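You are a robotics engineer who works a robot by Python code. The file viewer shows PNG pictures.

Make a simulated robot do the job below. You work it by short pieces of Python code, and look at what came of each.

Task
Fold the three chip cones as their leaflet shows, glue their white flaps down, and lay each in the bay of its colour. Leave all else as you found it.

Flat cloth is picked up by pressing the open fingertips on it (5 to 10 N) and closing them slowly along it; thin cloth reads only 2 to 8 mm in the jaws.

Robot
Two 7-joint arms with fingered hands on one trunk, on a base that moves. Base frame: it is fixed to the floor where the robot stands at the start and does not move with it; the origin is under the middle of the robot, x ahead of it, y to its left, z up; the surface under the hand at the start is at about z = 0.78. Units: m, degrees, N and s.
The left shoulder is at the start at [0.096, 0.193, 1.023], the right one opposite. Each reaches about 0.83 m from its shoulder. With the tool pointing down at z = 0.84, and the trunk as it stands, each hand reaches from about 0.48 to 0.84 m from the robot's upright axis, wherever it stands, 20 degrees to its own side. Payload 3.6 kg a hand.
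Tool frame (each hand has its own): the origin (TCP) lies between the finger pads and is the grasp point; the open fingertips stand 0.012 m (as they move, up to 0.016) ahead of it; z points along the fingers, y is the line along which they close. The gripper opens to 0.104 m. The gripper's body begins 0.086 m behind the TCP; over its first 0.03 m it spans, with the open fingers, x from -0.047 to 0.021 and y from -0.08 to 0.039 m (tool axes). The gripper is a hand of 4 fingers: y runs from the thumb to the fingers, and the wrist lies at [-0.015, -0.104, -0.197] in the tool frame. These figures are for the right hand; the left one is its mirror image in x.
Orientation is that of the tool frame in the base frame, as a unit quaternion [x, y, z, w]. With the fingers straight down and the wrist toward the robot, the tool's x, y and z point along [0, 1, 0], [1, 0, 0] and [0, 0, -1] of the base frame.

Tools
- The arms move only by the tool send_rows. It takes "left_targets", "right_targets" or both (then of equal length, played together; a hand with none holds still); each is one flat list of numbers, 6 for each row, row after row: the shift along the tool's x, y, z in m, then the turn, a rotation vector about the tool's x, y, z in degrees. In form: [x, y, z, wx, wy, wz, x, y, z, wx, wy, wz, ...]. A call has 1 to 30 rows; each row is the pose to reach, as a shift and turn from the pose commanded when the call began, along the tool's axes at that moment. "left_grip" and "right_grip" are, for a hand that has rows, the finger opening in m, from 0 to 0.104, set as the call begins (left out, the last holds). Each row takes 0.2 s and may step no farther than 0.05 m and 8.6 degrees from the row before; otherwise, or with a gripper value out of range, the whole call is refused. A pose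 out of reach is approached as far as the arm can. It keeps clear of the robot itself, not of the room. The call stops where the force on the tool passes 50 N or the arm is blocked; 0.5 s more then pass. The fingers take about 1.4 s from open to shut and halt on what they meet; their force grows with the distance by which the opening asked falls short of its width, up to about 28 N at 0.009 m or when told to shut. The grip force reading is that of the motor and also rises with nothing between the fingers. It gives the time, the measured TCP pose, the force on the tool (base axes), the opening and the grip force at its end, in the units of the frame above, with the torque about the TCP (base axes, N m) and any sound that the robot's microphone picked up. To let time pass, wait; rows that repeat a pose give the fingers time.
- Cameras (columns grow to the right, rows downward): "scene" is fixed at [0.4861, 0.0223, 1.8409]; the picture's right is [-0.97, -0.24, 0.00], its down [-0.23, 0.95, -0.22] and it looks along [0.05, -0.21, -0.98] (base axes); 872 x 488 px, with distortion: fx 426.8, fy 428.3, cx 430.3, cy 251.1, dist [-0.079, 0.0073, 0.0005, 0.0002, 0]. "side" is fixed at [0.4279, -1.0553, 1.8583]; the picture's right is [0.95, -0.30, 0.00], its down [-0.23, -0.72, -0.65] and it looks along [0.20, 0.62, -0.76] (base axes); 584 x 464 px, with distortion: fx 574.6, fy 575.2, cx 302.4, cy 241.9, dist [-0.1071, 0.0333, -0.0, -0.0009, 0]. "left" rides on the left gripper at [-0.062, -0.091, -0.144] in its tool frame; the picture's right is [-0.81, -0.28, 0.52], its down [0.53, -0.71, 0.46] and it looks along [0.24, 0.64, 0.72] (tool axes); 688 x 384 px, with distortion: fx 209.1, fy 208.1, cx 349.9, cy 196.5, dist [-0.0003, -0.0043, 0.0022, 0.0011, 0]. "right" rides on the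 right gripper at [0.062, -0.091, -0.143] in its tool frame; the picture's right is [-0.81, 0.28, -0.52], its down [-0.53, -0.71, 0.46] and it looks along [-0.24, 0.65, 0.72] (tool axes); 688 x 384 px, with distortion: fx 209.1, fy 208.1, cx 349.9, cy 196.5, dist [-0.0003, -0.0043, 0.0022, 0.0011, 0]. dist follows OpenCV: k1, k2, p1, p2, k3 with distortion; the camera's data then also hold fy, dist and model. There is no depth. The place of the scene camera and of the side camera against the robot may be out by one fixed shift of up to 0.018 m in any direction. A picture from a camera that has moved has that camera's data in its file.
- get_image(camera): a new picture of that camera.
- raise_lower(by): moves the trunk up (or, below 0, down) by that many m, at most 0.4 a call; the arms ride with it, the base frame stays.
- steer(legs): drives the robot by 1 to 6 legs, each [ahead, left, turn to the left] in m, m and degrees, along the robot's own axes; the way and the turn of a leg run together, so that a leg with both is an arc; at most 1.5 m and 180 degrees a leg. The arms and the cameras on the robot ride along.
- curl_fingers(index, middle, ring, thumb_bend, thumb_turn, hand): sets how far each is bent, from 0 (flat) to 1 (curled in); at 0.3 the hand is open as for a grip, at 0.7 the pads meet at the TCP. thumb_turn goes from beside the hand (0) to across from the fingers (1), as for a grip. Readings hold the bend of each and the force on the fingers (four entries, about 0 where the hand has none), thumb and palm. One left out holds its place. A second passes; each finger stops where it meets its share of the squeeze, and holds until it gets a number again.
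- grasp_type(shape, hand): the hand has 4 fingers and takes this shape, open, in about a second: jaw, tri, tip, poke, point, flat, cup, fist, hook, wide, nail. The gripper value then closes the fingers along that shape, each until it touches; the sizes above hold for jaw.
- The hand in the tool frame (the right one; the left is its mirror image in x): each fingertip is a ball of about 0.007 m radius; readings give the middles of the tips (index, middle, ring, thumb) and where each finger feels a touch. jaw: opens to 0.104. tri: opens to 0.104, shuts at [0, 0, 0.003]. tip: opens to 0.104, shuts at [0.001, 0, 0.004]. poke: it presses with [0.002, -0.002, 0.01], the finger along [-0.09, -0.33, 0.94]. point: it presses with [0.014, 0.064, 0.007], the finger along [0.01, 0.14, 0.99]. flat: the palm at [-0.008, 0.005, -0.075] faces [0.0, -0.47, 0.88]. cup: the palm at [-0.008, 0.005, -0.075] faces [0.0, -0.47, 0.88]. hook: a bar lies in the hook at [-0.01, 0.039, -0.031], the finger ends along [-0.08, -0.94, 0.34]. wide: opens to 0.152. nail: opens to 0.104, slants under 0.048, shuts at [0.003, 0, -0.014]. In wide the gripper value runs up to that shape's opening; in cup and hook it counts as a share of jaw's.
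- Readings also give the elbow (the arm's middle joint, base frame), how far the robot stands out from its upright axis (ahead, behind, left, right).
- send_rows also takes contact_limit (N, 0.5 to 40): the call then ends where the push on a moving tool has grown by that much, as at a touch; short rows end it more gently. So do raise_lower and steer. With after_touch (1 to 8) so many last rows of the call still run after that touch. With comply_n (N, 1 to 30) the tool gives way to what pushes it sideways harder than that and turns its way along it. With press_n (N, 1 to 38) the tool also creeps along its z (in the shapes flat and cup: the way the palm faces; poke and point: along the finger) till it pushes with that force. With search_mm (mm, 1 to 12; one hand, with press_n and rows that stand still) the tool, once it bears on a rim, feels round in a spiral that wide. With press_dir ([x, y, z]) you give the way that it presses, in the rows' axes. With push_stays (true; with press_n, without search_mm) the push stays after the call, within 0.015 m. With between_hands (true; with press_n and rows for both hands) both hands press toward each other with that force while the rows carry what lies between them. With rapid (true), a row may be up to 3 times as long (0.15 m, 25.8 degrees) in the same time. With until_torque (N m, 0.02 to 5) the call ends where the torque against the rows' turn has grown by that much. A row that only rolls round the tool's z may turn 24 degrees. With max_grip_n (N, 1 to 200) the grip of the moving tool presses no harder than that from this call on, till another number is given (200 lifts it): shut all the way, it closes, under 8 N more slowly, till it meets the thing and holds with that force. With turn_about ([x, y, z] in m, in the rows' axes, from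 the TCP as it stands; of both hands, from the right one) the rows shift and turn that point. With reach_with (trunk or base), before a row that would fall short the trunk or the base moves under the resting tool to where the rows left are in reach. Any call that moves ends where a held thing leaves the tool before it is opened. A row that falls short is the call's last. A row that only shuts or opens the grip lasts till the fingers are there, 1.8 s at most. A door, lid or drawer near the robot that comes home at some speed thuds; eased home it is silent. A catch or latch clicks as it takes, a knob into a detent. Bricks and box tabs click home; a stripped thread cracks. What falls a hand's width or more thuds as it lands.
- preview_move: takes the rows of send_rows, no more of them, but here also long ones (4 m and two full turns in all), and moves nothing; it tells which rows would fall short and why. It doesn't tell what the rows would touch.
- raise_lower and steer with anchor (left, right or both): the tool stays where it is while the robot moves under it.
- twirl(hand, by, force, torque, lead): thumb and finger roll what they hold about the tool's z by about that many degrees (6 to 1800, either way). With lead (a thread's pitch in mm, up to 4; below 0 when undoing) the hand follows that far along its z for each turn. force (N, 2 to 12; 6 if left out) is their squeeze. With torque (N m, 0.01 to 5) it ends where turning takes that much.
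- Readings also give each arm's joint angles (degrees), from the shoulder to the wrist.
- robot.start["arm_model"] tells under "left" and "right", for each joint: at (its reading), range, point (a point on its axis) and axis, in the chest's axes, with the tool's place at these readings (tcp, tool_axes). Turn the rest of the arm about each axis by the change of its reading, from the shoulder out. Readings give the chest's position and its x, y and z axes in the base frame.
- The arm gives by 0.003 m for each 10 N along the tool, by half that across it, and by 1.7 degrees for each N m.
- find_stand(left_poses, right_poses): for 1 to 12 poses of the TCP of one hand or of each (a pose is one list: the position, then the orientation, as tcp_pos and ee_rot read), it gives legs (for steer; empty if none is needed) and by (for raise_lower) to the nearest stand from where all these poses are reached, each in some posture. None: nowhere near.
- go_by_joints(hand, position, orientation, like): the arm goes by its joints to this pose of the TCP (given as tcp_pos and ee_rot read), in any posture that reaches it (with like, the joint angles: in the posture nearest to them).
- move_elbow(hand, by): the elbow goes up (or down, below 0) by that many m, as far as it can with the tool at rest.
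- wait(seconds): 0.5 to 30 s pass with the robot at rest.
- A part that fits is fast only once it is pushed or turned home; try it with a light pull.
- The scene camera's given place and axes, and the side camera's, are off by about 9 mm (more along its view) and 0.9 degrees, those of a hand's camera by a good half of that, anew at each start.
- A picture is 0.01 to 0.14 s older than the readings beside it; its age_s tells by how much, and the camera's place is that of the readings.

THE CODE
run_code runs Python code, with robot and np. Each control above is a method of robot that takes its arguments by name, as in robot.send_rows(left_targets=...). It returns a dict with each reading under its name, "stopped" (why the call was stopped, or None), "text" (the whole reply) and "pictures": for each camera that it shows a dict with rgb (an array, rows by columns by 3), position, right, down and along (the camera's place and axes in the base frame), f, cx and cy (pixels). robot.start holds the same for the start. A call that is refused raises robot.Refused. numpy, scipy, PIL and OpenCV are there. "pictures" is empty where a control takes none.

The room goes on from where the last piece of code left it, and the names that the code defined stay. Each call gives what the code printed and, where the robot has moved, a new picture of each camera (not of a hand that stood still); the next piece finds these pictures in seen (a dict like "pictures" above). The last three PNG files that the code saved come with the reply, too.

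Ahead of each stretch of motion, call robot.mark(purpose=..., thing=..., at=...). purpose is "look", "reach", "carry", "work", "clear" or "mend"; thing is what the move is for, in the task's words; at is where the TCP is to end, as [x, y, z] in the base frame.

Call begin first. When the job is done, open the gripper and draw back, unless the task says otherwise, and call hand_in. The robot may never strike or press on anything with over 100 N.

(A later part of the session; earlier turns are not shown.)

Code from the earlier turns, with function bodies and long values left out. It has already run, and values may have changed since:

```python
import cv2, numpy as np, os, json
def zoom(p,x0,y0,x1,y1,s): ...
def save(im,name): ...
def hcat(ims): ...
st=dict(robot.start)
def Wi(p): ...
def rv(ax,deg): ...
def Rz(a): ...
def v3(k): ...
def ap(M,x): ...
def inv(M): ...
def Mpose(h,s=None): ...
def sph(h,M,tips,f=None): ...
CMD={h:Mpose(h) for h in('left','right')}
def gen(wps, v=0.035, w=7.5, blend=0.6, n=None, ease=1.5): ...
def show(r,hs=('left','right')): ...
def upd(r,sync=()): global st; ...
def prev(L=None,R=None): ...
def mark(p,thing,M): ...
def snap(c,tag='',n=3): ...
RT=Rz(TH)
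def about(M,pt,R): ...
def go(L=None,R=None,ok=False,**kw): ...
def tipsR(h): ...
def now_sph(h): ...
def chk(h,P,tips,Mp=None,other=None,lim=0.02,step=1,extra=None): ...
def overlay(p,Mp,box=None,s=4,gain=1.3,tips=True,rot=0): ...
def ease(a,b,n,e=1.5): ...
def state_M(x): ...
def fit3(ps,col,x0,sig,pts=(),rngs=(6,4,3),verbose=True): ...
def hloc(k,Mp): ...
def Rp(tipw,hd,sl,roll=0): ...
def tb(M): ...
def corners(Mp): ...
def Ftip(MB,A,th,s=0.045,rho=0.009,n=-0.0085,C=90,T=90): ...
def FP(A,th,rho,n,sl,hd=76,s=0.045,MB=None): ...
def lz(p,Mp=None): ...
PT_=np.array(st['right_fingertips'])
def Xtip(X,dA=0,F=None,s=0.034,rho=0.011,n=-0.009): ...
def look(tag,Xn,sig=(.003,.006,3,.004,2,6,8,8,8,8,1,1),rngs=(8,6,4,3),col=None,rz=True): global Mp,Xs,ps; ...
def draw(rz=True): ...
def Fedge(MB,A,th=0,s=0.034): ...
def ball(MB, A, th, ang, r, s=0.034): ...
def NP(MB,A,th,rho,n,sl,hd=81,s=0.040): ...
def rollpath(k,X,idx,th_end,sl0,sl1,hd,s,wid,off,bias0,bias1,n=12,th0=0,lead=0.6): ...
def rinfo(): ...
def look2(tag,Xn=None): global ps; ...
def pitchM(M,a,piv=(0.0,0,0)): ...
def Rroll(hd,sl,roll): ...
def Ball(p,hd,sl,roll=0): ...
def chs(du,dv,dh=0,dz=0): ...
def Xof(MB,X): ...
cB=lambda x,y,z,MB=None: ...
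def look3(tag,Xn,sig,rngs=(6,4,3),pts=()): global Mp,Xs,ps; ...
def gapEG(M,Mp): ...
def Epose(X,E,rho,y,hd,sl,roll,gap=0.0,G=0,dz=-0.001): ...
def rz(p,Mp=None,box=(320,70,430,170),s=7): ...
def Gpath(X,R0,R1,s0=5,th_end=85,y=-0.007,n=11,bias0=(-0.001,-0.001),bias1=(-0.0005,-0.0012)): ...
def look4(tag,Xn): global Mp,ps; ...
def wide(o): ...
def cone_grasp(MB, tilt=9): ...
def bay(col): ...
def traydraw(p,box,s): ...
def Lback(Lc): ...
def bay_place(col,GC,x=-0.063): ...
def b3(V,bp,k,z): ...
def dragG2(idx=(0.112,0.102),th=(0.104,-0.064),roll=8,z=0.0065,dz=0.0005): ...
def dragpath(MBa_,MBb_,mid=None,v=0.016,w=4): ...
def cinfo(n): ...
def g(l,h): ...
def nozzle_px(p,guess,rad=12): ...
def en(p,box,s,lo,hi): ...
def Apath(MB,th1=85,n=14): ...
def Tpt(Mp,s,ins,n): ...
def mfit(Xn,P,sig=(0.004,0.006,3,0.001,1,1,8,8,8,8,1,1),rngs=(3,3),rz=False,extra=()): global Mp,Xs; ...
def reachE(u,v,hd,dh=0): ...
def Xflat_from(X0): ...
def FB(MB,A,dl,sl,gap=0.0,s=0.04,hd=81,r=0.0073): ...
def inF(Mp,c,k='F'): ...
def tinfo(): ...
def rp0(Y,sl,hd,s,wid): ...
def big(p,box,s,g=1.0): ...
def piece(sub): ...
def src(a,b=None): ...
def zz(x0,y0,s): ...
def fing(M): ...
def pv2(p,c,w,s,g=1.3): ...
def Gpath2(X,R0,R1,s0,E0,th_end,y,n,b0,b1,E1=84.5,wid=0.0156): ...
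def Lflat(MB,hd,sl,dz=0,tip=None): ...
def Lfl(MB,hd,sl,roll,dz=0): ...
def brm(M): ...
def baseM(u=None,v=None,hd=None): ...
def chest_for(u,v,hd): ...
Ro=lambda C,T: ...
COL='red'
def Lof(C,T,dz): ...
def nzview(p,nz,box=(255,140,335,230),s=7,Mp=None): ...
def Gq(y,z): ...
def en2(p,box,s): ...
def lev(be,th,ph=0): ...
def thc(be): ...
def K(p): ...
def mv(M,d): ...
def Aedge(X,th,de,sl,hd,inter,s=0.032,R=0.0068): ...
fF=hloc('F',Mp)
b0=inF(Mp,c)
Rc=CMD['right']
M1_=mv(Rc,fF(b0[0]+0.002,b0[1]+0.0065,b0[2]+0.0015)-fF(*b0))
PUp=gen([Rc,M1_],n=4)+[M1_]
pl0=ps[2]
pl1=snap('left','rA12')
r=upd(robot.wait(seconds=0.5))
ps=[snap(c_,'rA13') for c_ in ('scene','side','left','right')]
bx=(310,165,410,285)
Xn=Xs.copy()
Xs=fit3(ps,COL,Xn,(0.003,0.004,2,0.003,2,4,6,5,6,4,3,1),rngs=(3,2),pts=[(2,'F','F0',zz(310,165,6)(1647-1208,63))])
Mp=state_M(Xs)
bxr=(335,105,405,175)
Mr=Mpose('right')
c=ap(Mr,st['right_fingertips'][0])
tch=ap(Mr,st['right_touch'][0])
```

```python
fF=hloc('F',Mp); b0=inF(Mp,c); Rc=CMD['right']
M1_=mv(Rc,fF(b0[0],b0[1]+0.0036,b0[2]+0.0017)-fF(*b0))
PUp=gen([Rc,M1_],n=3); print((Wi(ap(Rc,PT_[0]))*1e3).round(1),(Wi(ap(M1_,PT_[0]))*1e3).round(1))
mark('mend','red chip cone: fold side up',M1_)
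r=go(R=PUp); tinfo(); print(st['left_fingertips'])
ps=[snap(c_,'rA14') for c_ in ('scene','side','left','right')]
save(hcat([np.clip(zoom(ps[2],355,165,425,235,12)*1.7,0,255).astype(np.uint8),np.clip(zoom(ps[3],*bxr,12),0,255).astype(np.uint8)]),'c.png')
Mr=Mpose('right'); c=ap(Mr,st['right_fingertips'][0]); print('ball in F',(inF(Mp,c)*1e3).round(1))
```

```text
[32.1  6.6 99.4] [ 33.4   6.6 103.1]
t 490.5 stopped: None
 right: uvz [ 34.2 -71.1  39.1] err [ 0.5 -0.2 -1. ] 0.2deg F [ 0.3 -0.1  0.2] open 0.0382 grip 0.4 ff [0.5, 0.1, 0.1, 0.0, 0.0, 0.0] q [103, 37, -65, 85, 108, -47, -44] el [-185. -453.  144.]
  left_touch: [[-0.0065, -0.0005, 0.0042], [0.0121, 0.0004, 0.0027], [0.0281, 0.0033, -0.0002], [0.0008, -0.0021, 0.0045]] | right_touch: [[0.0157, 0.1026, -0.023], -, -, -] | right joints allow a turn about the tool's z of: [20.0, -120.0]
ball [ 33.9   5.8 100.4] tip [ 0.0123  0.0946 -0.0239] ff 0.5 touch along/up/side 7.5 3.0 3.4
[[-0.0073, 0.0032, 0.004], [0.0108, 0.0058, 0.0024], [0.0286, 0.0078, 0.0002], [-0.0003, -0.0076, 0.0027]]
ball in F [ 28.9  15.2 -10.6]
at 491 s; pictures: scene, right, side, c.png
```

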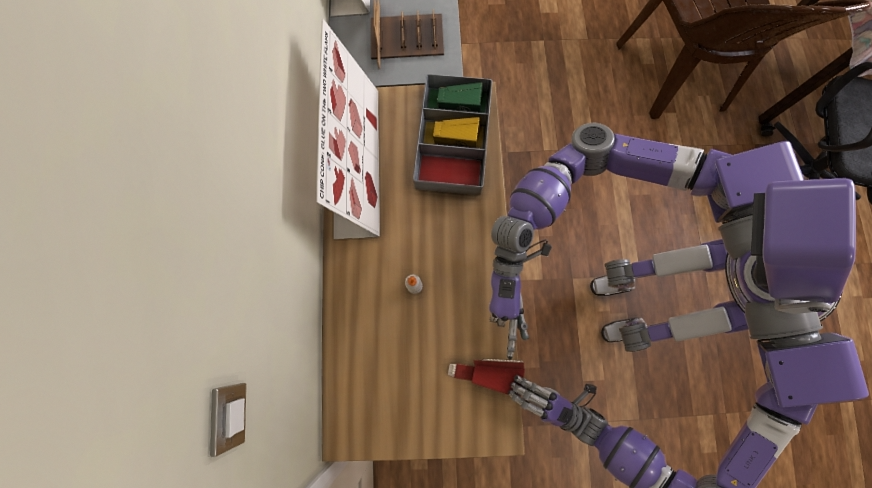

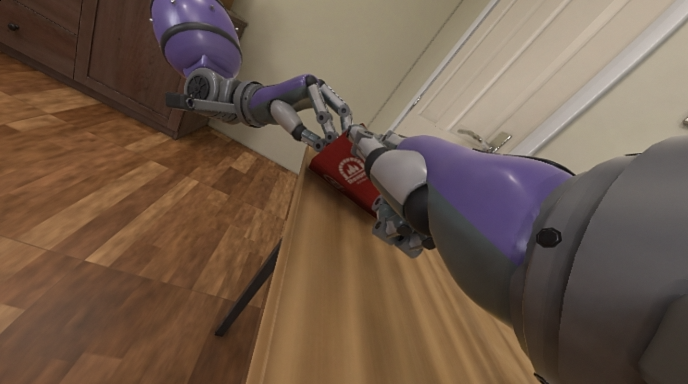

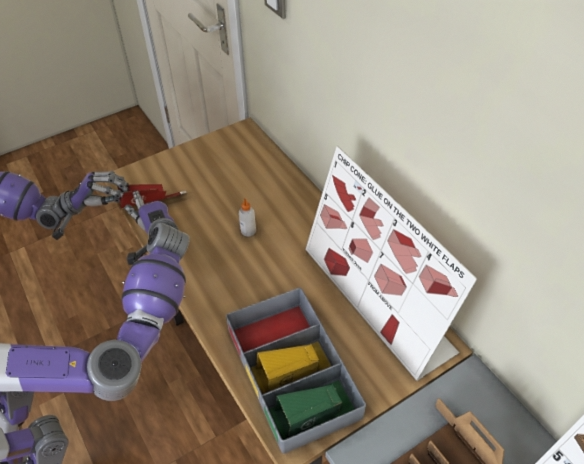

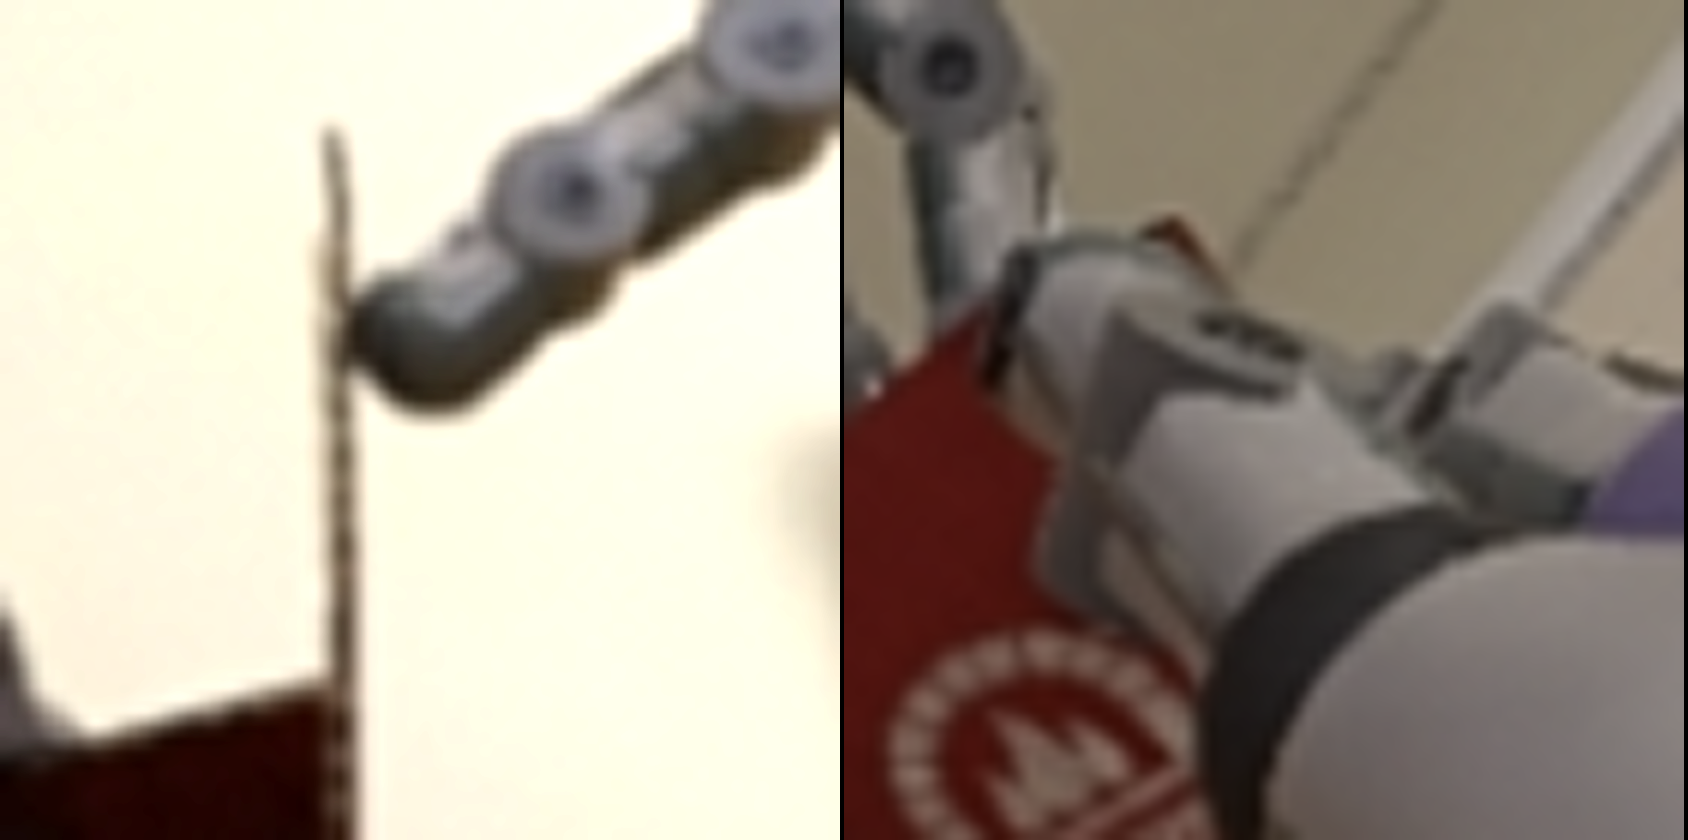

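```python
b0=inF(Mp,c); Rc=CMD['right']
M1_=mv(Rc,fF(b0[0],b0[1]+0.0019,b0[2]+0.0020)-fF(*b0))
PUp=gen([Rc,M1_],n=2); print((Wi(ap(Rc,PT_[0]))*1e3).round(1),(Wi(ap(M1_,PT_[0]))*1e3).round(1))
mark('mend','red chip cone: fold side up',M1_)
r=go(R=PUp); tinfo()
ps=[snap(c_,'rA15') for c_ in ('scene','side','left','right')]
save(hcat([np.clip(zoom(ps[2],355,165,425,235,12)*1.7,0,255).astype(np.uint8),np.clip(zoom(ps[3],*bxr,12),0,255).astype(np.uint8)]),'c.png')
Mr=Mpose('right'); c=ap(Mr,st['right_fingertips'][0]); print('ball in F',(inF(Mp,c)*1e3).round(1))
```

```text
[ 33.4   6.6 103.1] [ 34.3   7.6 105.5]
t 491.2 stopped: None
 right: uvz [ 35.5 -68.   41.9] err [ 0.9  1.8 -0.6] 0.3deg F [-0.3 -0.2  0. ] open 0.0381 grip 0.6 ff [0.5, 0.1, 0.0, 0.1, 0.1, 0.0] q [103, 36, -64, 84, 108, -48, -44] el [-181. -448.  144.]
  left_touch: [[-0.0051, 0.0, 0.0043], [0.0112, 0.0013, 0.0036], [0.0278, 0.0028, -0.0004], [-0.0018, -0.0015, 0.0044]] | right_touch: [[0.0127, 0.1001, -0.0203], -, -, -] | right joints allow a turn about the tool's z of: [20.0, -90.0]
ball [ 35.8   9.4 103.4] tip [ 0.012   0.0953 -0.0238] ff 0.5 touch along/up/side 5.9 -0.8 0.7
ball in F [29.3 16.7 -5.8]
at 491 s; pictures: scene, side, c.png
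```

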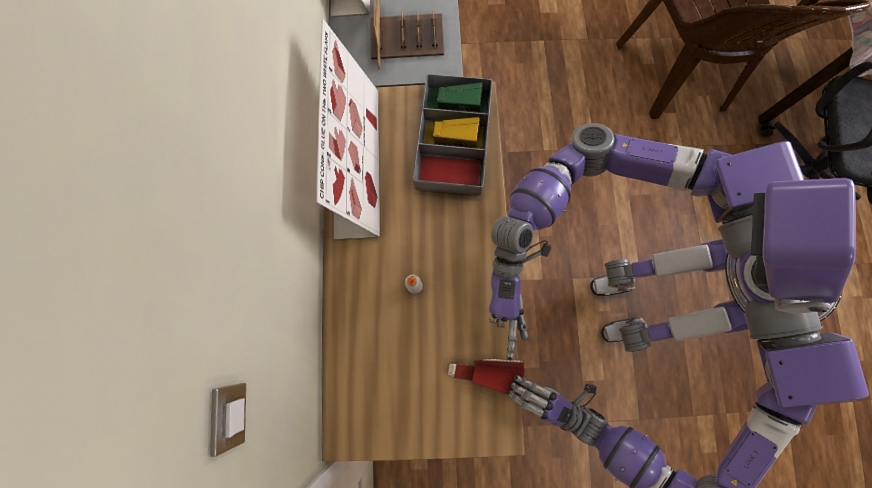

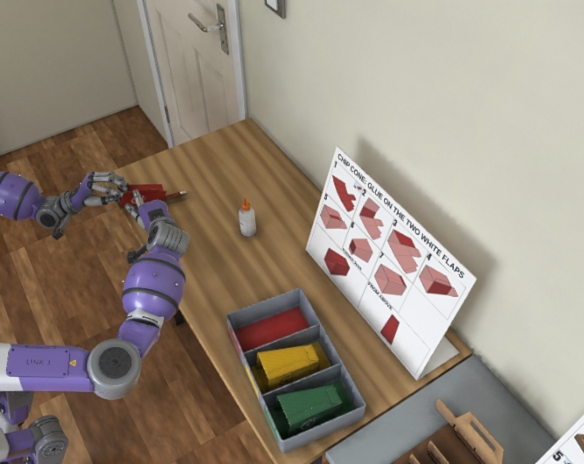

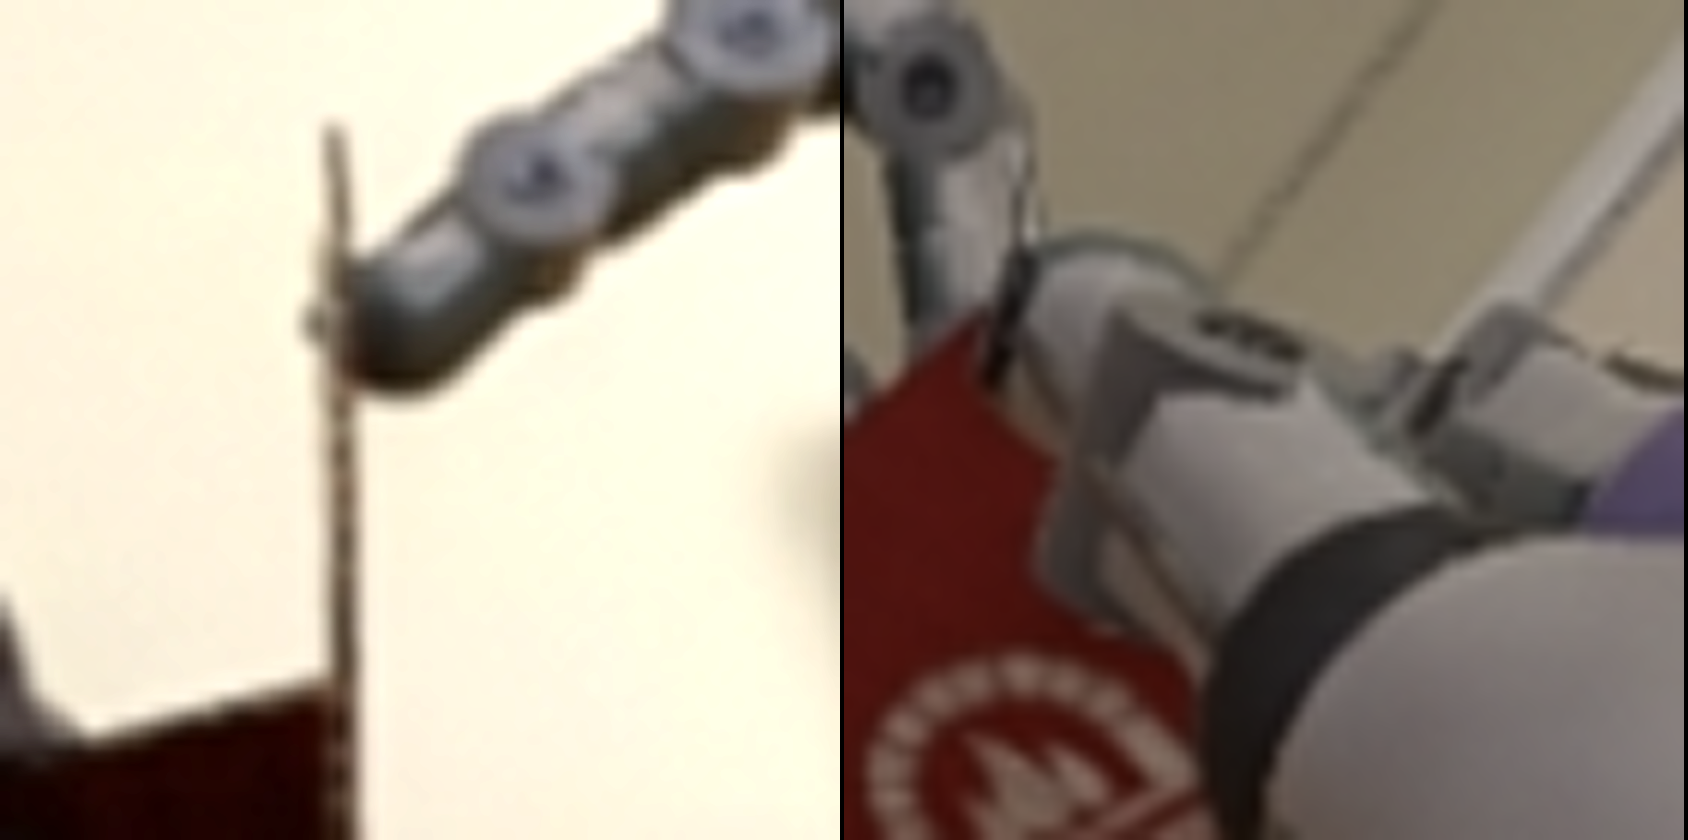

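```python
XL=Xs.copy(); MpL=state_M(XL)
pa_,pb_=Wi(ap(MpL['B'],v3('M2'))),Wi(ap(MpL['B'],v3('N2')))
hd0=np.degrees(np.arctan2(*(pb_-pa_)[[1,0]]))-np.degrees(np.arctan2(*(np.array(v3('N2'))-np.array(v3('M2')))[[1,0]]))
o_=pa_-Rz(hd0)@np.array(v3('M2'))
X0=np.array([o_[0],o_[1],hd0,0.0008,0,0,XL[6]-35.6,XL[7]-0.5,0,0,0,0]); MB0=state_M(X0)['B']; ha,hb=ap(MB0,v3('M2')),ap(MB0,v3('N2')); print(X0.round(4))
def ballL(be,de,s=0.0293,R=0.0066,dth=0):
    th=thc(be)+dth; g=np.radians(90-th-be+de); return hloc('F',lev(be,th))(s,0.0145+R*np.sin(g),-0.0006-R*np.cos(g))
be0=35.3; print(thc(be0),thc(0),(Wi(ballL(be0,10))*1e3).round(1),(Wi(c)*1e3).round(1))
offc=ap(CMD['right'],PT_[0])-ballL(be0,10); print(offc@RT*1e3)
KD=[(33,11,4),(30,13,6),(26,16,9),(21,19,12),(15,23,16),(8,26,19),(0,29,22)]
WD=[CMD['right']]
for i,(be,de,sl) in enumerate(KD):
    t=1-be/be0; WD.append(Rp(ballL(be,de,dth=-1.5*t)+offc+np.array([0,0,-0.0022])*t,81,sl))
PDn=gen(WD,v=0.0042,w=2.2,ease=1.5); print(len(PDn),[(Wi(ap(m,PT_[0]))*1e3).round(1).tolist() for m in PDn])
chk('right',PDn,PT_,other=now_sph('left'),lim=0.03);
```

```text
[ -0.0049   0.0717 -12.5878   0.0008   0.       0.      87.9622  94.6117   0.       0.       0.       0.    ]
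32.531577663097075 91.5642671587259 [ 33.8   7.3 104.7] [ 35.8   9.4 103.4]
[0.4767 0.3716 0.8484]
11 [[34.4, 9.2, 105.6], [34.6, 14.0, 105.6], [34.5, 18.2, 104.6], [34.2, 21.5, 103.0], [33.6, 24.2, 100.6], [32.8, 26.2, 97.9], [32.0, 27.4, 95.1], [30.8, 28.4, 91.3], [29.3, 28.9, 86.3], [27.7, 29.0, 80.9], [27.2, 28.9, 79.0]]
right 11 rows margin 53 maxstep 2 (array([104.,  37., -66.,  85., 109., -47., -44.]), array([114.,  30., -73.,  83.,  96., -60., -27.]))
    other:22(idx7/idx7@10)
at 491 s; pictures: none, as the robot has not moved
```

```python
mark('work','red chip cone: fold side up',PDn[-1])
r=go(R=PDn); tinfo(); show(r,('left',)); print(st['left_fingertips'])
ps=[snap(c_,'rA16') for c_ in ('scene','side','left','right')]
Xs=X0.copy(); Xs[8]=90; Mp=state_M(Xs); draw(rz=False)
```

```text
t 493.8 stopped: None
 right: uvz [ 26.2 -62.8  44.6] err [1.3 1.9 0.3] 0.2deg F [-0.2 -0.6 -0.2] open 0.0382 grip 0.4 ff [1.2, 0.0, 0.0, 0.0, 0.0, 0.0] q [115, 30, -74, 83, 97, -59, -27] el [-155. -411.  193.]
  left_touch: [[-0.006, -0.0024, 0.0036], [0.0119, 0.0007, 0.0029], [0.0293, 0.0036, 0.0], [-0.001, -0.0014, 0.0043]] | right_touch: [[0.0124, 0.1034, -0.023], -, -, -] | right joints allow a turn about the tool's z of: [190.0, -60.0]
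ball [29.8 30.4 79.9] tip [ 0.0114  0.0958 -0.0255] ff 1.2 touch along/up/side 7.9 1.4 1.0
t 493.8 stopped: None
 left: uvz [13.4 66.3 61.2] err [-1.2 -1.2 -0. ] 0.1deg F [0.4 0.2 2.8] open 0.0 grip 11.9 ff [10.0, 3.3, 3.5, 0.0, 13.9, 0.0] q [94, 56, -94, 98, -102, -56, 172] el [-370.  327.  130.]
  left_touch: [[-0.006, -0.0024, 0.0036], [0.0119, 0.0007, 0.0029], [0.0293, 0.0036, 0.0], [-0.001, -0.0014, 0.0043]] | right_touch: [[0.0124, 0.1034, -0.023], -, -, -] | right joints allow a turn about the tool's z of: [190.0, -60.0]
[[-0.0073, 0.0032, 0.004], [0.0108, 0.0058, 0.0024], [0.0286, 0.0078, 0.0002], [-0.0003, -0.0076, 0.0027]]
box (np.int64(437), np.int64(316), np.int64(557), np.int64(436))
box (np.int64(81), np.int64(140), np.int64(201), np.int64(260))
B {'M1': [-11.7, 39.5, 0.8], 'M2': [2.8, 104.1, 0.8], 'N1': [102.0, 25.9, 0.8], 'N2': [110.9, 66.9, 0.8]}
T {'M3': [9.8, 104.1, 66.0], 'M4': [-5.8, 41.2, 61.9], 'N3': [115.3, 67.0, 43.3], 'N4': [105.6, 27.2, 40.6]}
A {'M0': [-4.7, 38.6, 69.3], 'N0': [106.3, 25.4, 45.0]}
F {'F0': [1.7, 37.9, 82.5], 'F1': [83.1, 28.2, 64.9]}
G {'G1': [162.9, 17.9, 0.8], 'G2': [169.6, 48.1, 0.8]}
at 494 s; pictures: scene, right, side, a.png, b.png
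```

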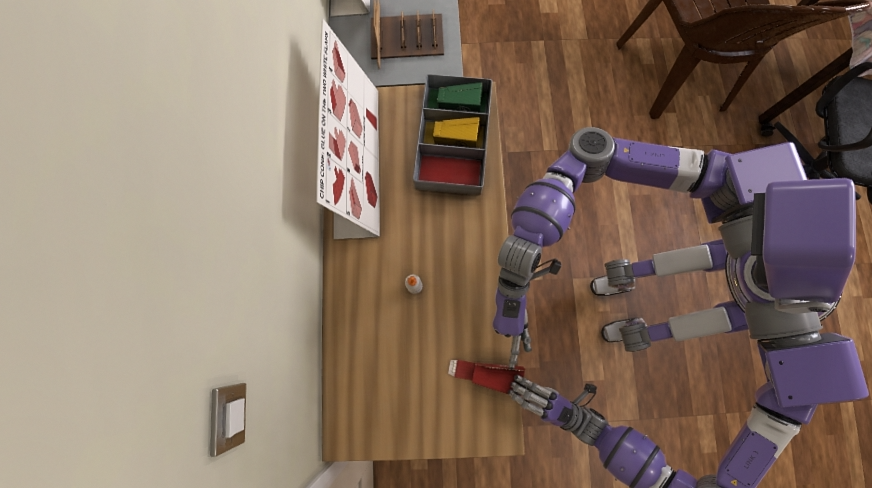

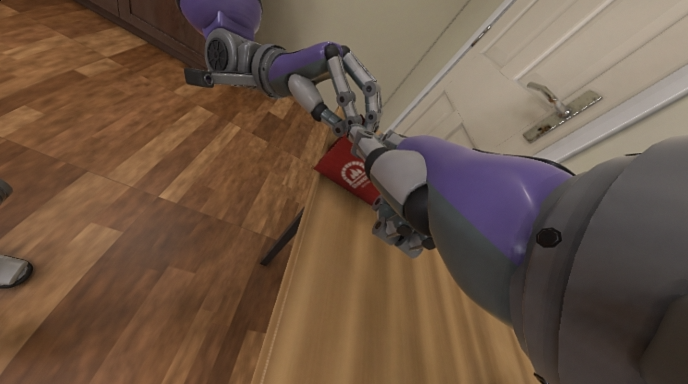

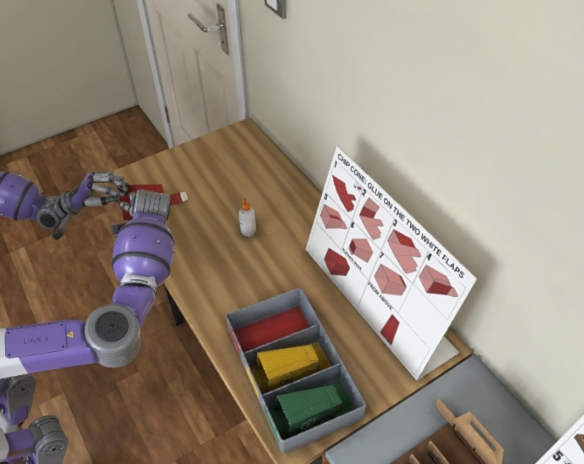

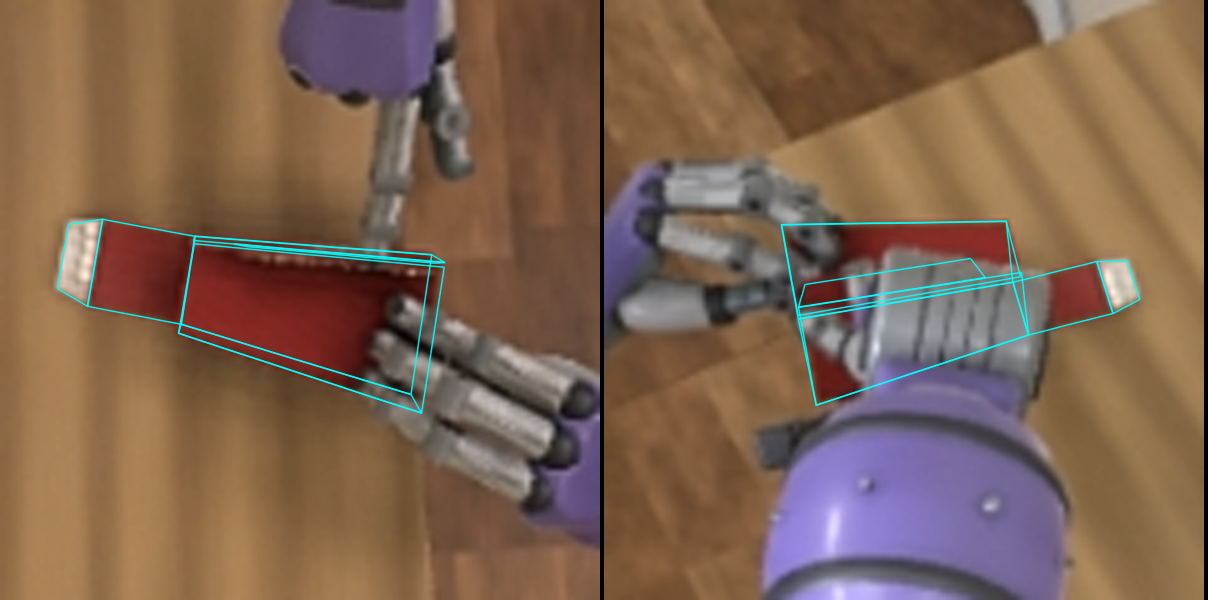

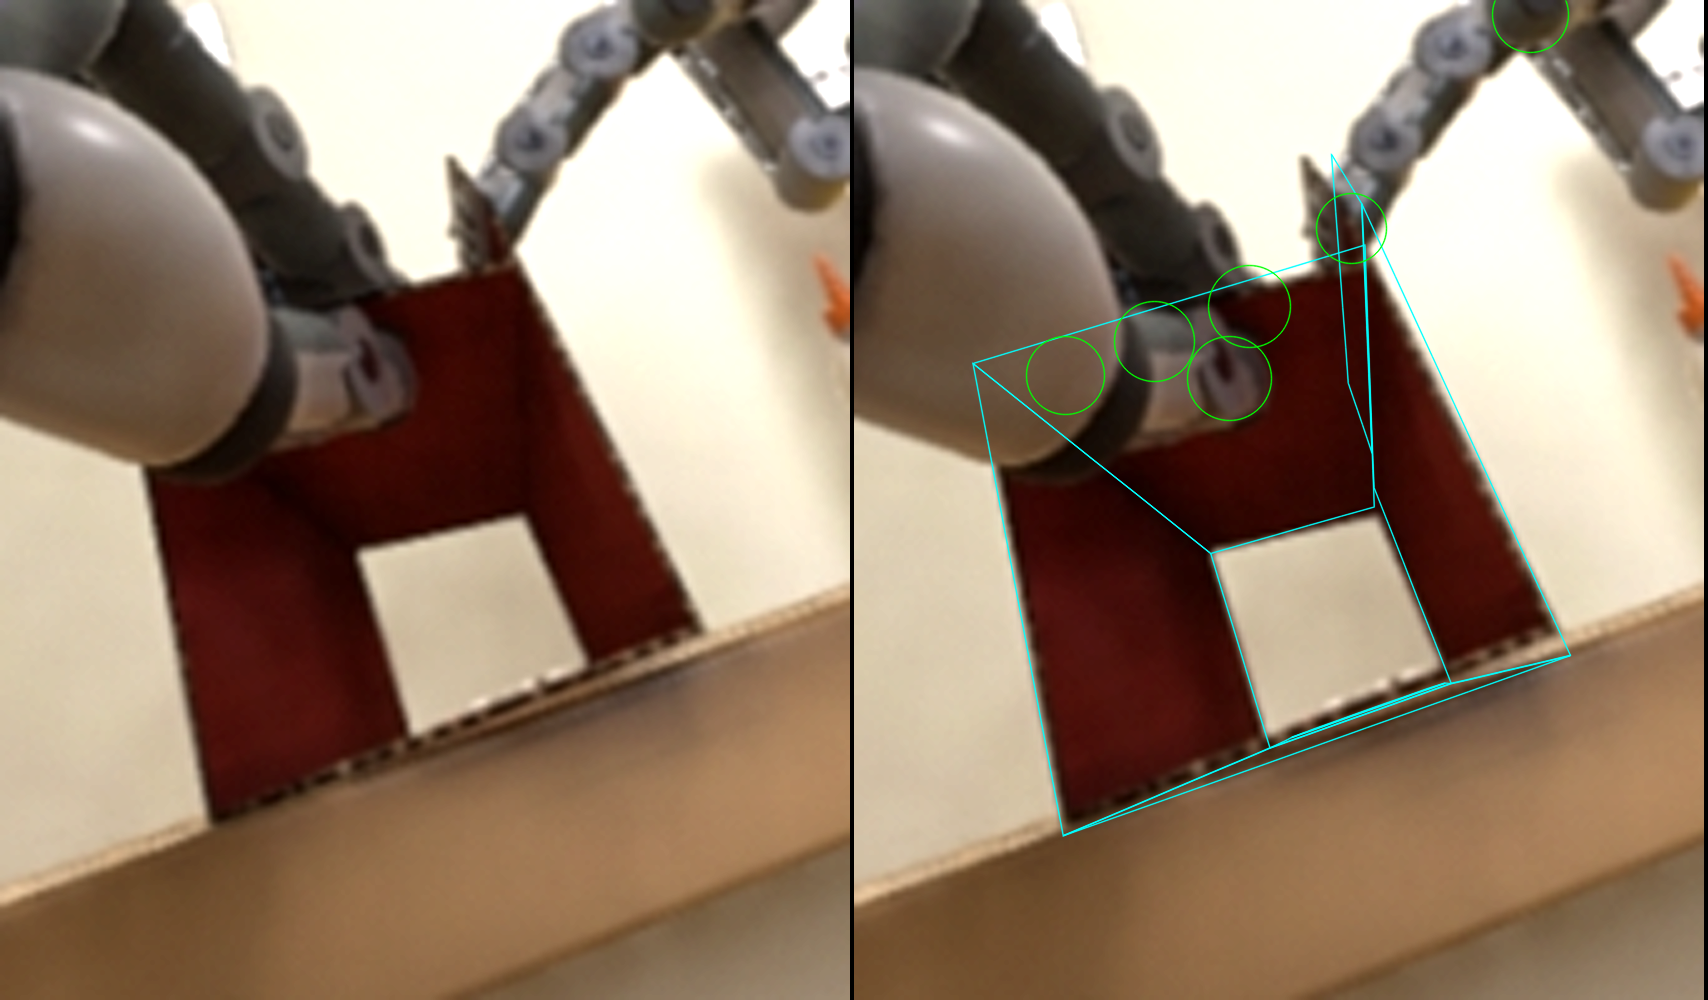

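```python
Xn=Xs.copy(); Xn[3]=0.002; Xn[5]=-2.5; Xn[6]=90; Xn[7]=96; Xn[8]=89; Xn[9]=8
mfit(Xn,dict(M2=(212,826),M1=(703,628),N1=(589,665),N2=(410,738),N3=(357,550),N4=(526,514),M4=(516,262),F0=(449,156)),sig=(0.003,0.004,2,0.002,1,3,6,6,6,10,2,1),rngs=(3,2),rz=True)
Mr=Mpose('right'); c=ap(Mr,st['right_fingertips'][0]); tch=ap(Mr,st['right_touch'][0])
print('ball in F',(inF(Mp,c)*1e3).round(1),'touch',(inF(Mp,tch)*1e3).round(1),(Wi(tch)*1e3).round(1))
print('edge',(Wi(hloc('F',Mp)(0.03,0.0145,0))*1e3).round(1),'T edge',(Wi(Tpt(Mp,0.03,0,0))*1e3).round(1),(inF(Mp,Tpt(Mp,0.03,0,0),'A')*1e3).round(1))
Ml=Mpose('left'); print([(ap(inv(Mp['T']),ap(Ml,t))*1e3).round(1) for t in st['left_fingertips']],[(inF(Mp,ap(Ml,t))*1e3).round(1) for t in st['left_fingertips']])
```

```text
fit n 200 u,v,z mm [-4.2 71.4  2.7] hd,pitch,roll [-12.5  -0.   -2. ] {'C': 90.3, 'T': 97.9, 'A': 90.1, 'F': 7.3, 'E': 0.3, 'G': 0.0}
box (np.int64(437), np.int64(316), np.int64(557), np.int64(436))
box (np.int64(82), np.int64(139), np.int64(202), np.int64(259))
B {'M1': [-10.9, 39.1, 3.8], 'M2': [3.5, 103.7, 1.5], 'N1': [102.8, 25.8, 3.5], 'N2': [111.6, 66.8, 2.0]}
T {'M3': [10.1, 103.6, 66.8], 'M4': [-6.0, 41.2, 58.6], 'N3': [115.8, 66.7, 44.5], 'N4': [105.9, 27.3, 39.3]}
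A {'M0': [-3.4, 40.8, 72.2], 'N0': [107.4, 26.9, 47.6]}
F {'F0': [3.3, 42.3, 85.2], 'F1': [84.6, 32.2, 67.4]}
G {'G1': [163.7, 17.9, 3.7], 'G2': [170.4, 48.1, 2.6]}
ball in F [31.7 13.7 -8.5] touch [31.4 13.2 -0.5] [30.  38.3 78.2]
edge [29.  39.1 79.7] T edge [23.4 37.5 53.6] [34.1 49.9  0.6]
[array([ 44.7, 131.3,  -5.6]), array([ 41.2, 113.3,  -5.6]), array([37.3, 95.7, -5. ]), array([ 43.4, 126. ,   6.1])] [array([16.1, -1.4, 19.7]), array([22. ,  4.2, 36.1]), array([27.3,  9.2, 52.6]), array([ 18.2, -10.9,  28.3])]
at 494 s; pictures: a.png, b.png, c.png
```

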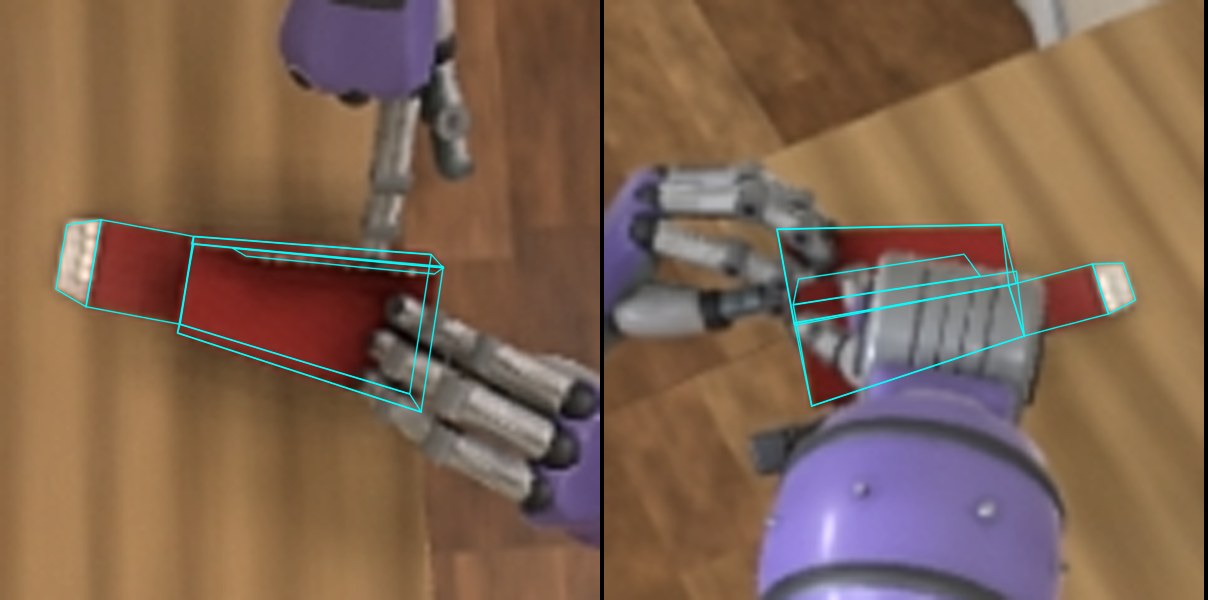

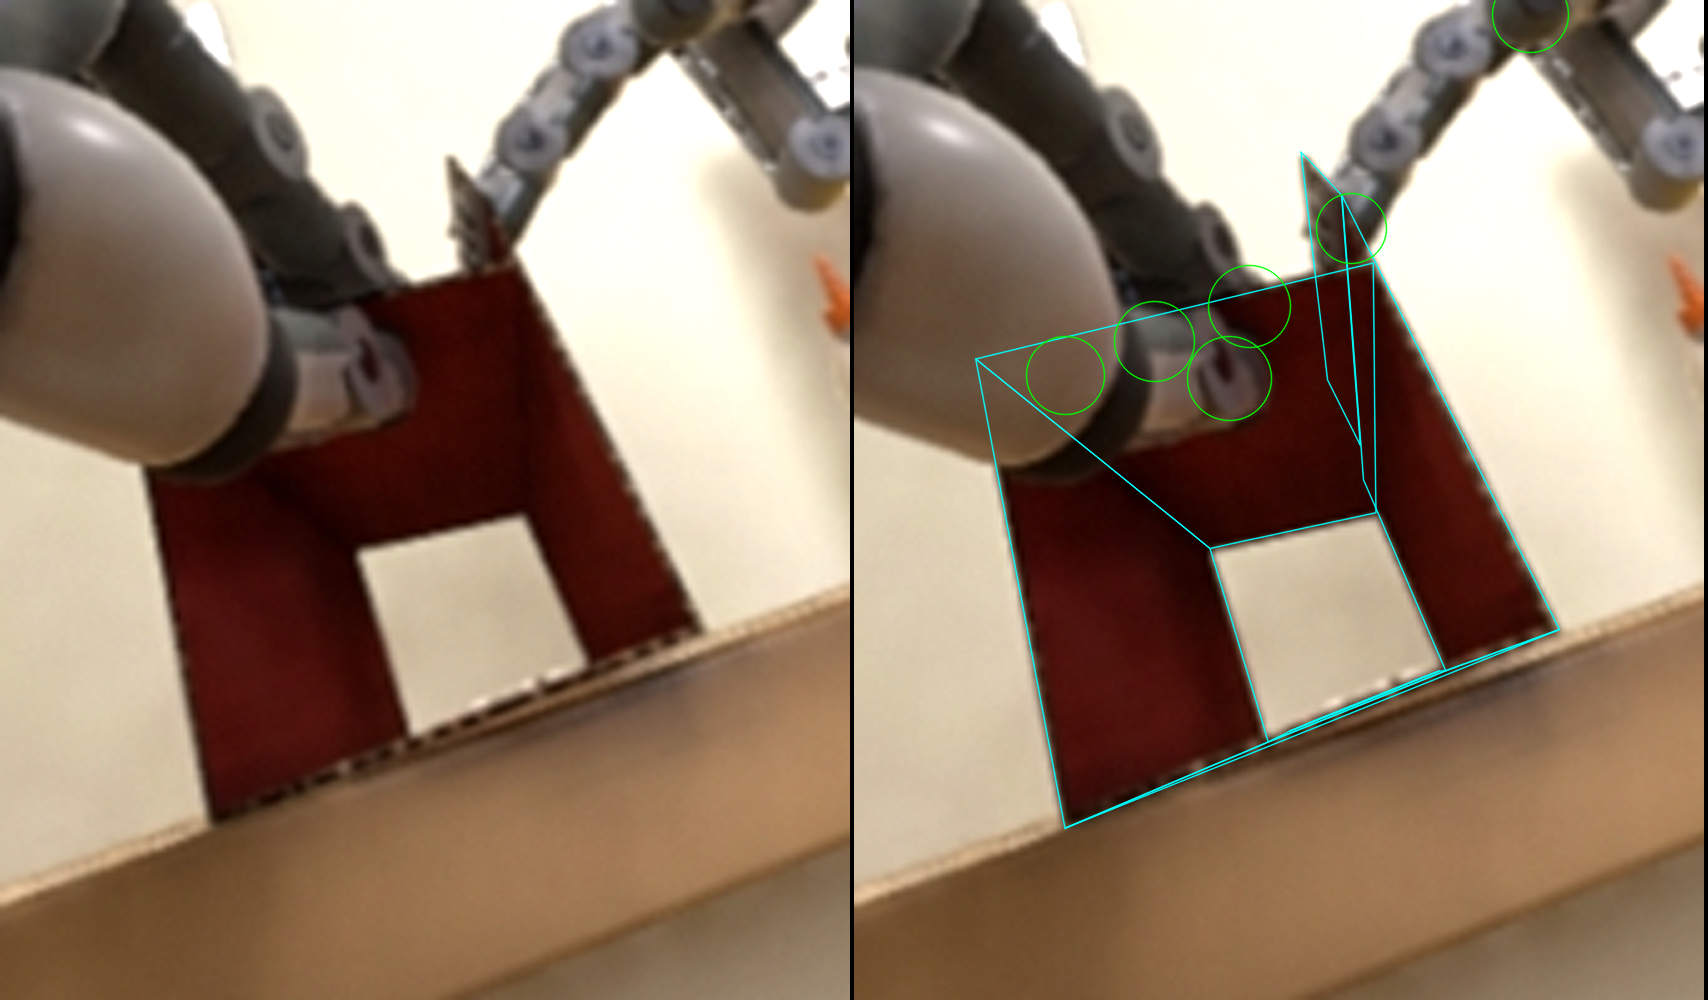

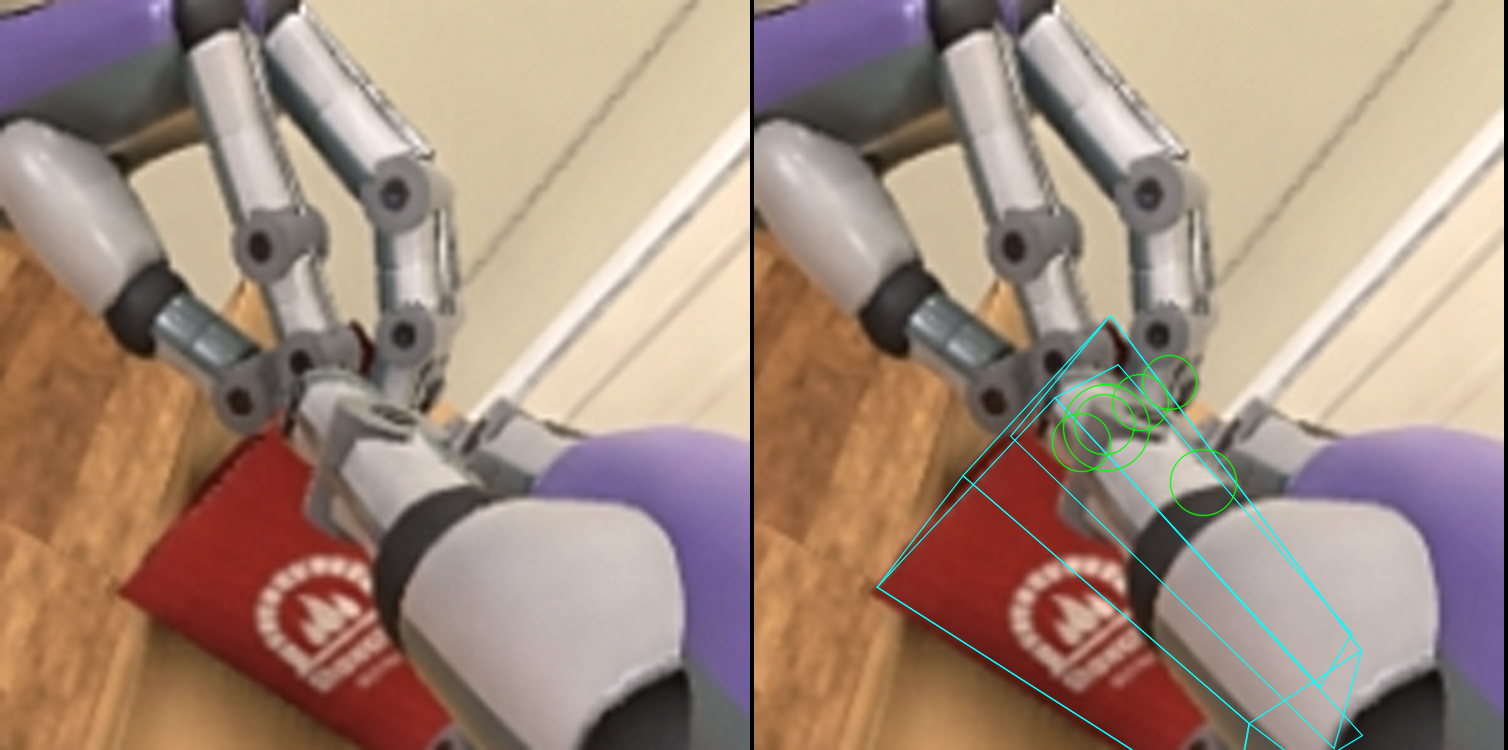

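```python
XF=Xs.copy(); MpF=state_M(XF)
pa_,pb_=Wi(ap(MpF['B'],v3('M2'))),Wi(ap(MpF['B'],v3('N2')))
o_=pa_-Rz(XF[2])@np.array(v3('M2'))
Y0=np.array([o_[0],o_[1],XF[2],0.0015,0,0,88.3,97.9,92,0,0,0]); Y1=Y0.copy(); Y1[6:9]=[89.6,89.6,90]
def Fstate(t):
    a=min(1,t/0.35); X=XF+(Y0-XF)*a; b=np.clip((t-0.45)/0.5,0,1); X=X+(Y1-Y0)*b; X[9]=7.3+(91-7.3)*t; X[10:]=0; return X,b
oc=ap(CMD['right'],PT_[0])-c; print(oc@RT*1e3)
PF=[];PLf=[]
Lc=CMD['left']; Ml=Mpose('left'); pin=ap(Ml,np.mean([st['left_fingertips'][0],st['left_fingertips'][3]],0)); pinT=ap(inv(MpF['T']),pin)
dpin=ap(state_M(Y1)['T'],pinT)-pin; print('pinch shift',dpin@RT*1e3)
axT=ap(MpF['T'],v3('N3'))-ap(MpF['T'],v3('M3'))
for t in ease(0,1,13):
    X,b=Fstate(t); f=hloc('F',state_M(X))
    rho=np.interp(t,[0,0.25,1],[0.0137,0.0134,0.0103]); n=np.interp(t,[0,0.25,1],[-0.0085,-0.0068,-0.0064])
    PF.append(Rp(f(0.0317+0.002*min(1,t/0.3),rho,n)+oc+np.array([0,0,-0.0012])*t,81,22+24*(1-(1-t)**1.4)))
    PLf.append(mv(about(Lc,pin,rv(axT,-4*b)),dpin*b))
print([(Wi(ap(m,PT_[0])-oc)*1e3).round(1).tolist() for m in PF]); print(tb(Lc),tb(PLf[-1]))
chk('left',PLf,tipsR('left')); chk('right',PF,PT_,other=[sph('left',M,tipsR('left')) for M in PLf],lim=0.03); prev(L=PLf,R=PF)
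Xe_,_=Fstate(1); Mq=state_M(Xe_); print('left index in F',(inF(Mq,ap(PLf[-1]@inv(Lc)@Ml,st['left_fingertips'][0]))*1e3).round(1),'T edge in F',(inF(Mq,Tpt(Mq,0.04,0,0))*1e3).round(1))
```

```text
[-2.5739 -1.4937 -0.9226]
pinch shift [ 0.7437 -2.0573  4.562 ]
[[30.0, 31.2, 79.8], [30.9, 33.5, 79.3], [31.6, 35.8, 78.5], [32.3, 37.8, 77.3], [32.4, 39.4, 76.2], [32.4, 40.9, 75.3], [32.4, 41.9, 74.3], [32.2, 42.7, 73.3], [32.1, 43.3, 72.1], [31.9, 43.9, 70.8], [31.6, 44.2, 69.5], [31.4, 44.5, 68.2], [31.3, 44.7, 67.7]]
[14.6 67.5 61.2] [15.3 65.6 65.4]
left 13 rows margin 0 maxstep 10 (array([  99.,   56., -100.,   97.,  -99.,  -58.,  172.]), array([ 110.,   53., -116.,   99.,  -90.,  -67.,  171.]))
    
right 13 rows margin 31 maxstep 3 (array([115.,  30., -73.,  82.,  96., -61., -27.]), array([125.,  13., -76.,  65.,  90., -84., -22.]))
    other:6(idx7/idx7@12)
preview: every row is in reach
left fingertips at the last pose, as now bent (base frame): [[0.31, 0.06, 0.847], [0.314, 0.078, 0.848], [0.316, 0.095, 0.848], [0.309, 0.066, 0.837]]
right fingertips at the last pose, as now bent (base frame): [[0.326, 0.051, 0.846], [0.357, -0.034, 0.909], [0.372, -0.033, 0.915], [0.302, 0.018, 0.879]]
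left index in F [16.1 19.9 -2.8] T edge in F [40.1  0.4  3.1]
at 494 s; pictures: scene, side
```

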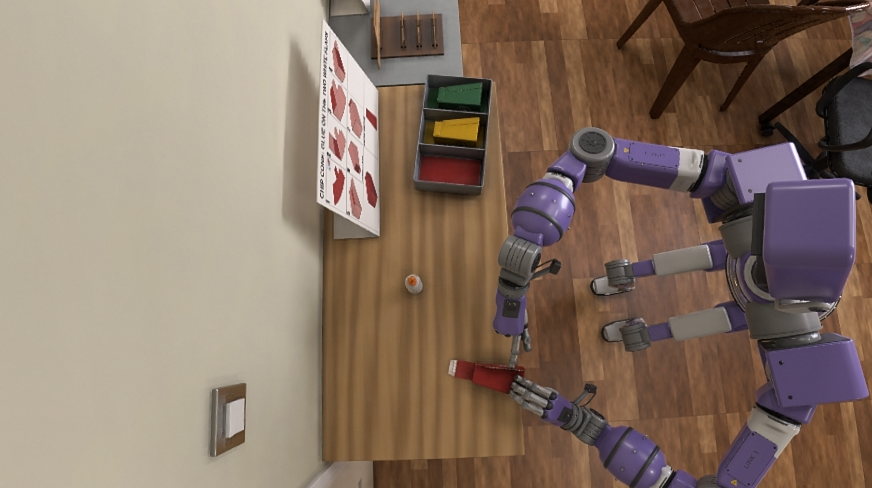

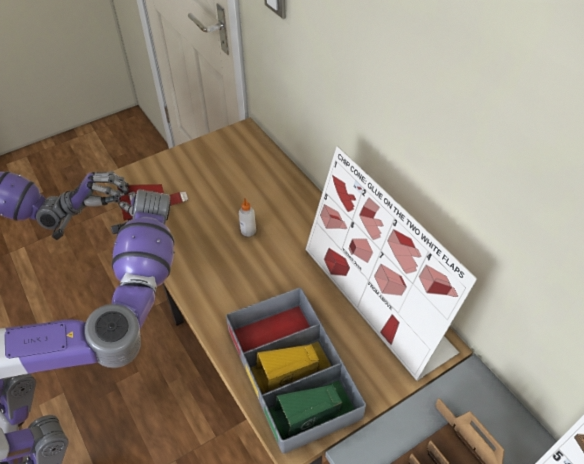

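```python
PLf=[]
for t in ease(0,1,13):
    X,b=Fstate(t); PLf.append(mv(about(Lc,pin,rv(axT,-1.5*b)),(dpin+np.array([0,0,0.0003]))*b))
mark('work','red chip cone: white side flap',PF[-1])
r=go(L=PLf,R=PF); tinfo(); print(st['left_fingertips'])
ps=[snap(c_,'rF3') for c_ in ('scene','side','left','right')]
Xs=Fstate(1)[0]; Mp=state_M(Xs); draw(rz=False)
save(hcat([np.clip(zoom(ps[2],335,190,405,250,13)*2.2,0,255).astype(np.uint8)]),'c.png')
```

```text
t 496.6 stopped: None
 left: uvz [15.4 65.2 64. ] err [ 0.  -0.3 -1.9] 0.4deg F [ 0.7  2.5 -0.5] open 0.0 grip 12.2 ff [7.4, 2.4, 1.5, 0.1, 12.1, 0.1] q [94, 56, -93, 98, -101, -56, 172] el [-368.  325.  134.]
 right: uvz [ 25.9 -54.9  74. ] err [0.4 1.7 1.2] 0.2deg F [ 0.5 -1.5  4.3] open 0.038 grip 1.5 ff [3.5, 0.0, 0.0, 0.0, 0.0, 0.1] q [128, 14, -82, 65, 95, -80, -23] el [-141. -323.  252.]
  left_touch: [[-0.0048, 0.0001, 0.0055], [0.011, 0.0014, 0.0032], [0.0283, 0.0003, -0.0002], [-0.0011, -0.0007, 0.0035]] | right_touch: [[0.013, 0.0984, -0.02], -, -, -] | left joints allow a turn about the tool's z of: [130.0, -200.0] | right joints allow a turn about the tool's z of: [140.0, -30.0]
ball [30.2 44.7 68.9] tip [ 0.0114  0.0958 -0.0255] ff 3.5 touch along/up/side 4.9 -3.6 1.6
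[[-0.0063, 0.0051, 0.0053], [0.0108, 0.0058, 0.0024], [0.0272, 0.0072, -0.0002], [-0.0004, -0.0053, 0.0029]]
box (np.int64(437), np.int64(316), np.int64(557), np.int64(436))
box (np.int64(82), np.int64(140), np.int64(202), np.int64(260))
B {'M1': [-10.9, 39.1, 1.5], 'M2': [3.5, 103.7, 1.5], 'N1': [102.8, 25.8, 1.5], 'N2': [111.6, 66.8, 1.5]}
T {'M3': [9.9, 102.0, 66.8], 'M4': [-4.6, 38.7, 66.3], 'N3': [115.7, 65.7, 44.0], 'N4': [106.7, 25.7, 43.7]}
A {'M0': [-3.9, 38.3, 70.0], 'N0': [107.1, 25.3, 45.7]}
F {'F0': [1.1, 52.1, 69.0], 'F1': [82.5, 42.9, 51.2]}
G {'G1': [163.7, 17.9, 1.5], 'G2': [170.4, 48.1, 1.5]}
at 497 s; pictures: scene, right, left, side, a.png, b.png, c.png
```

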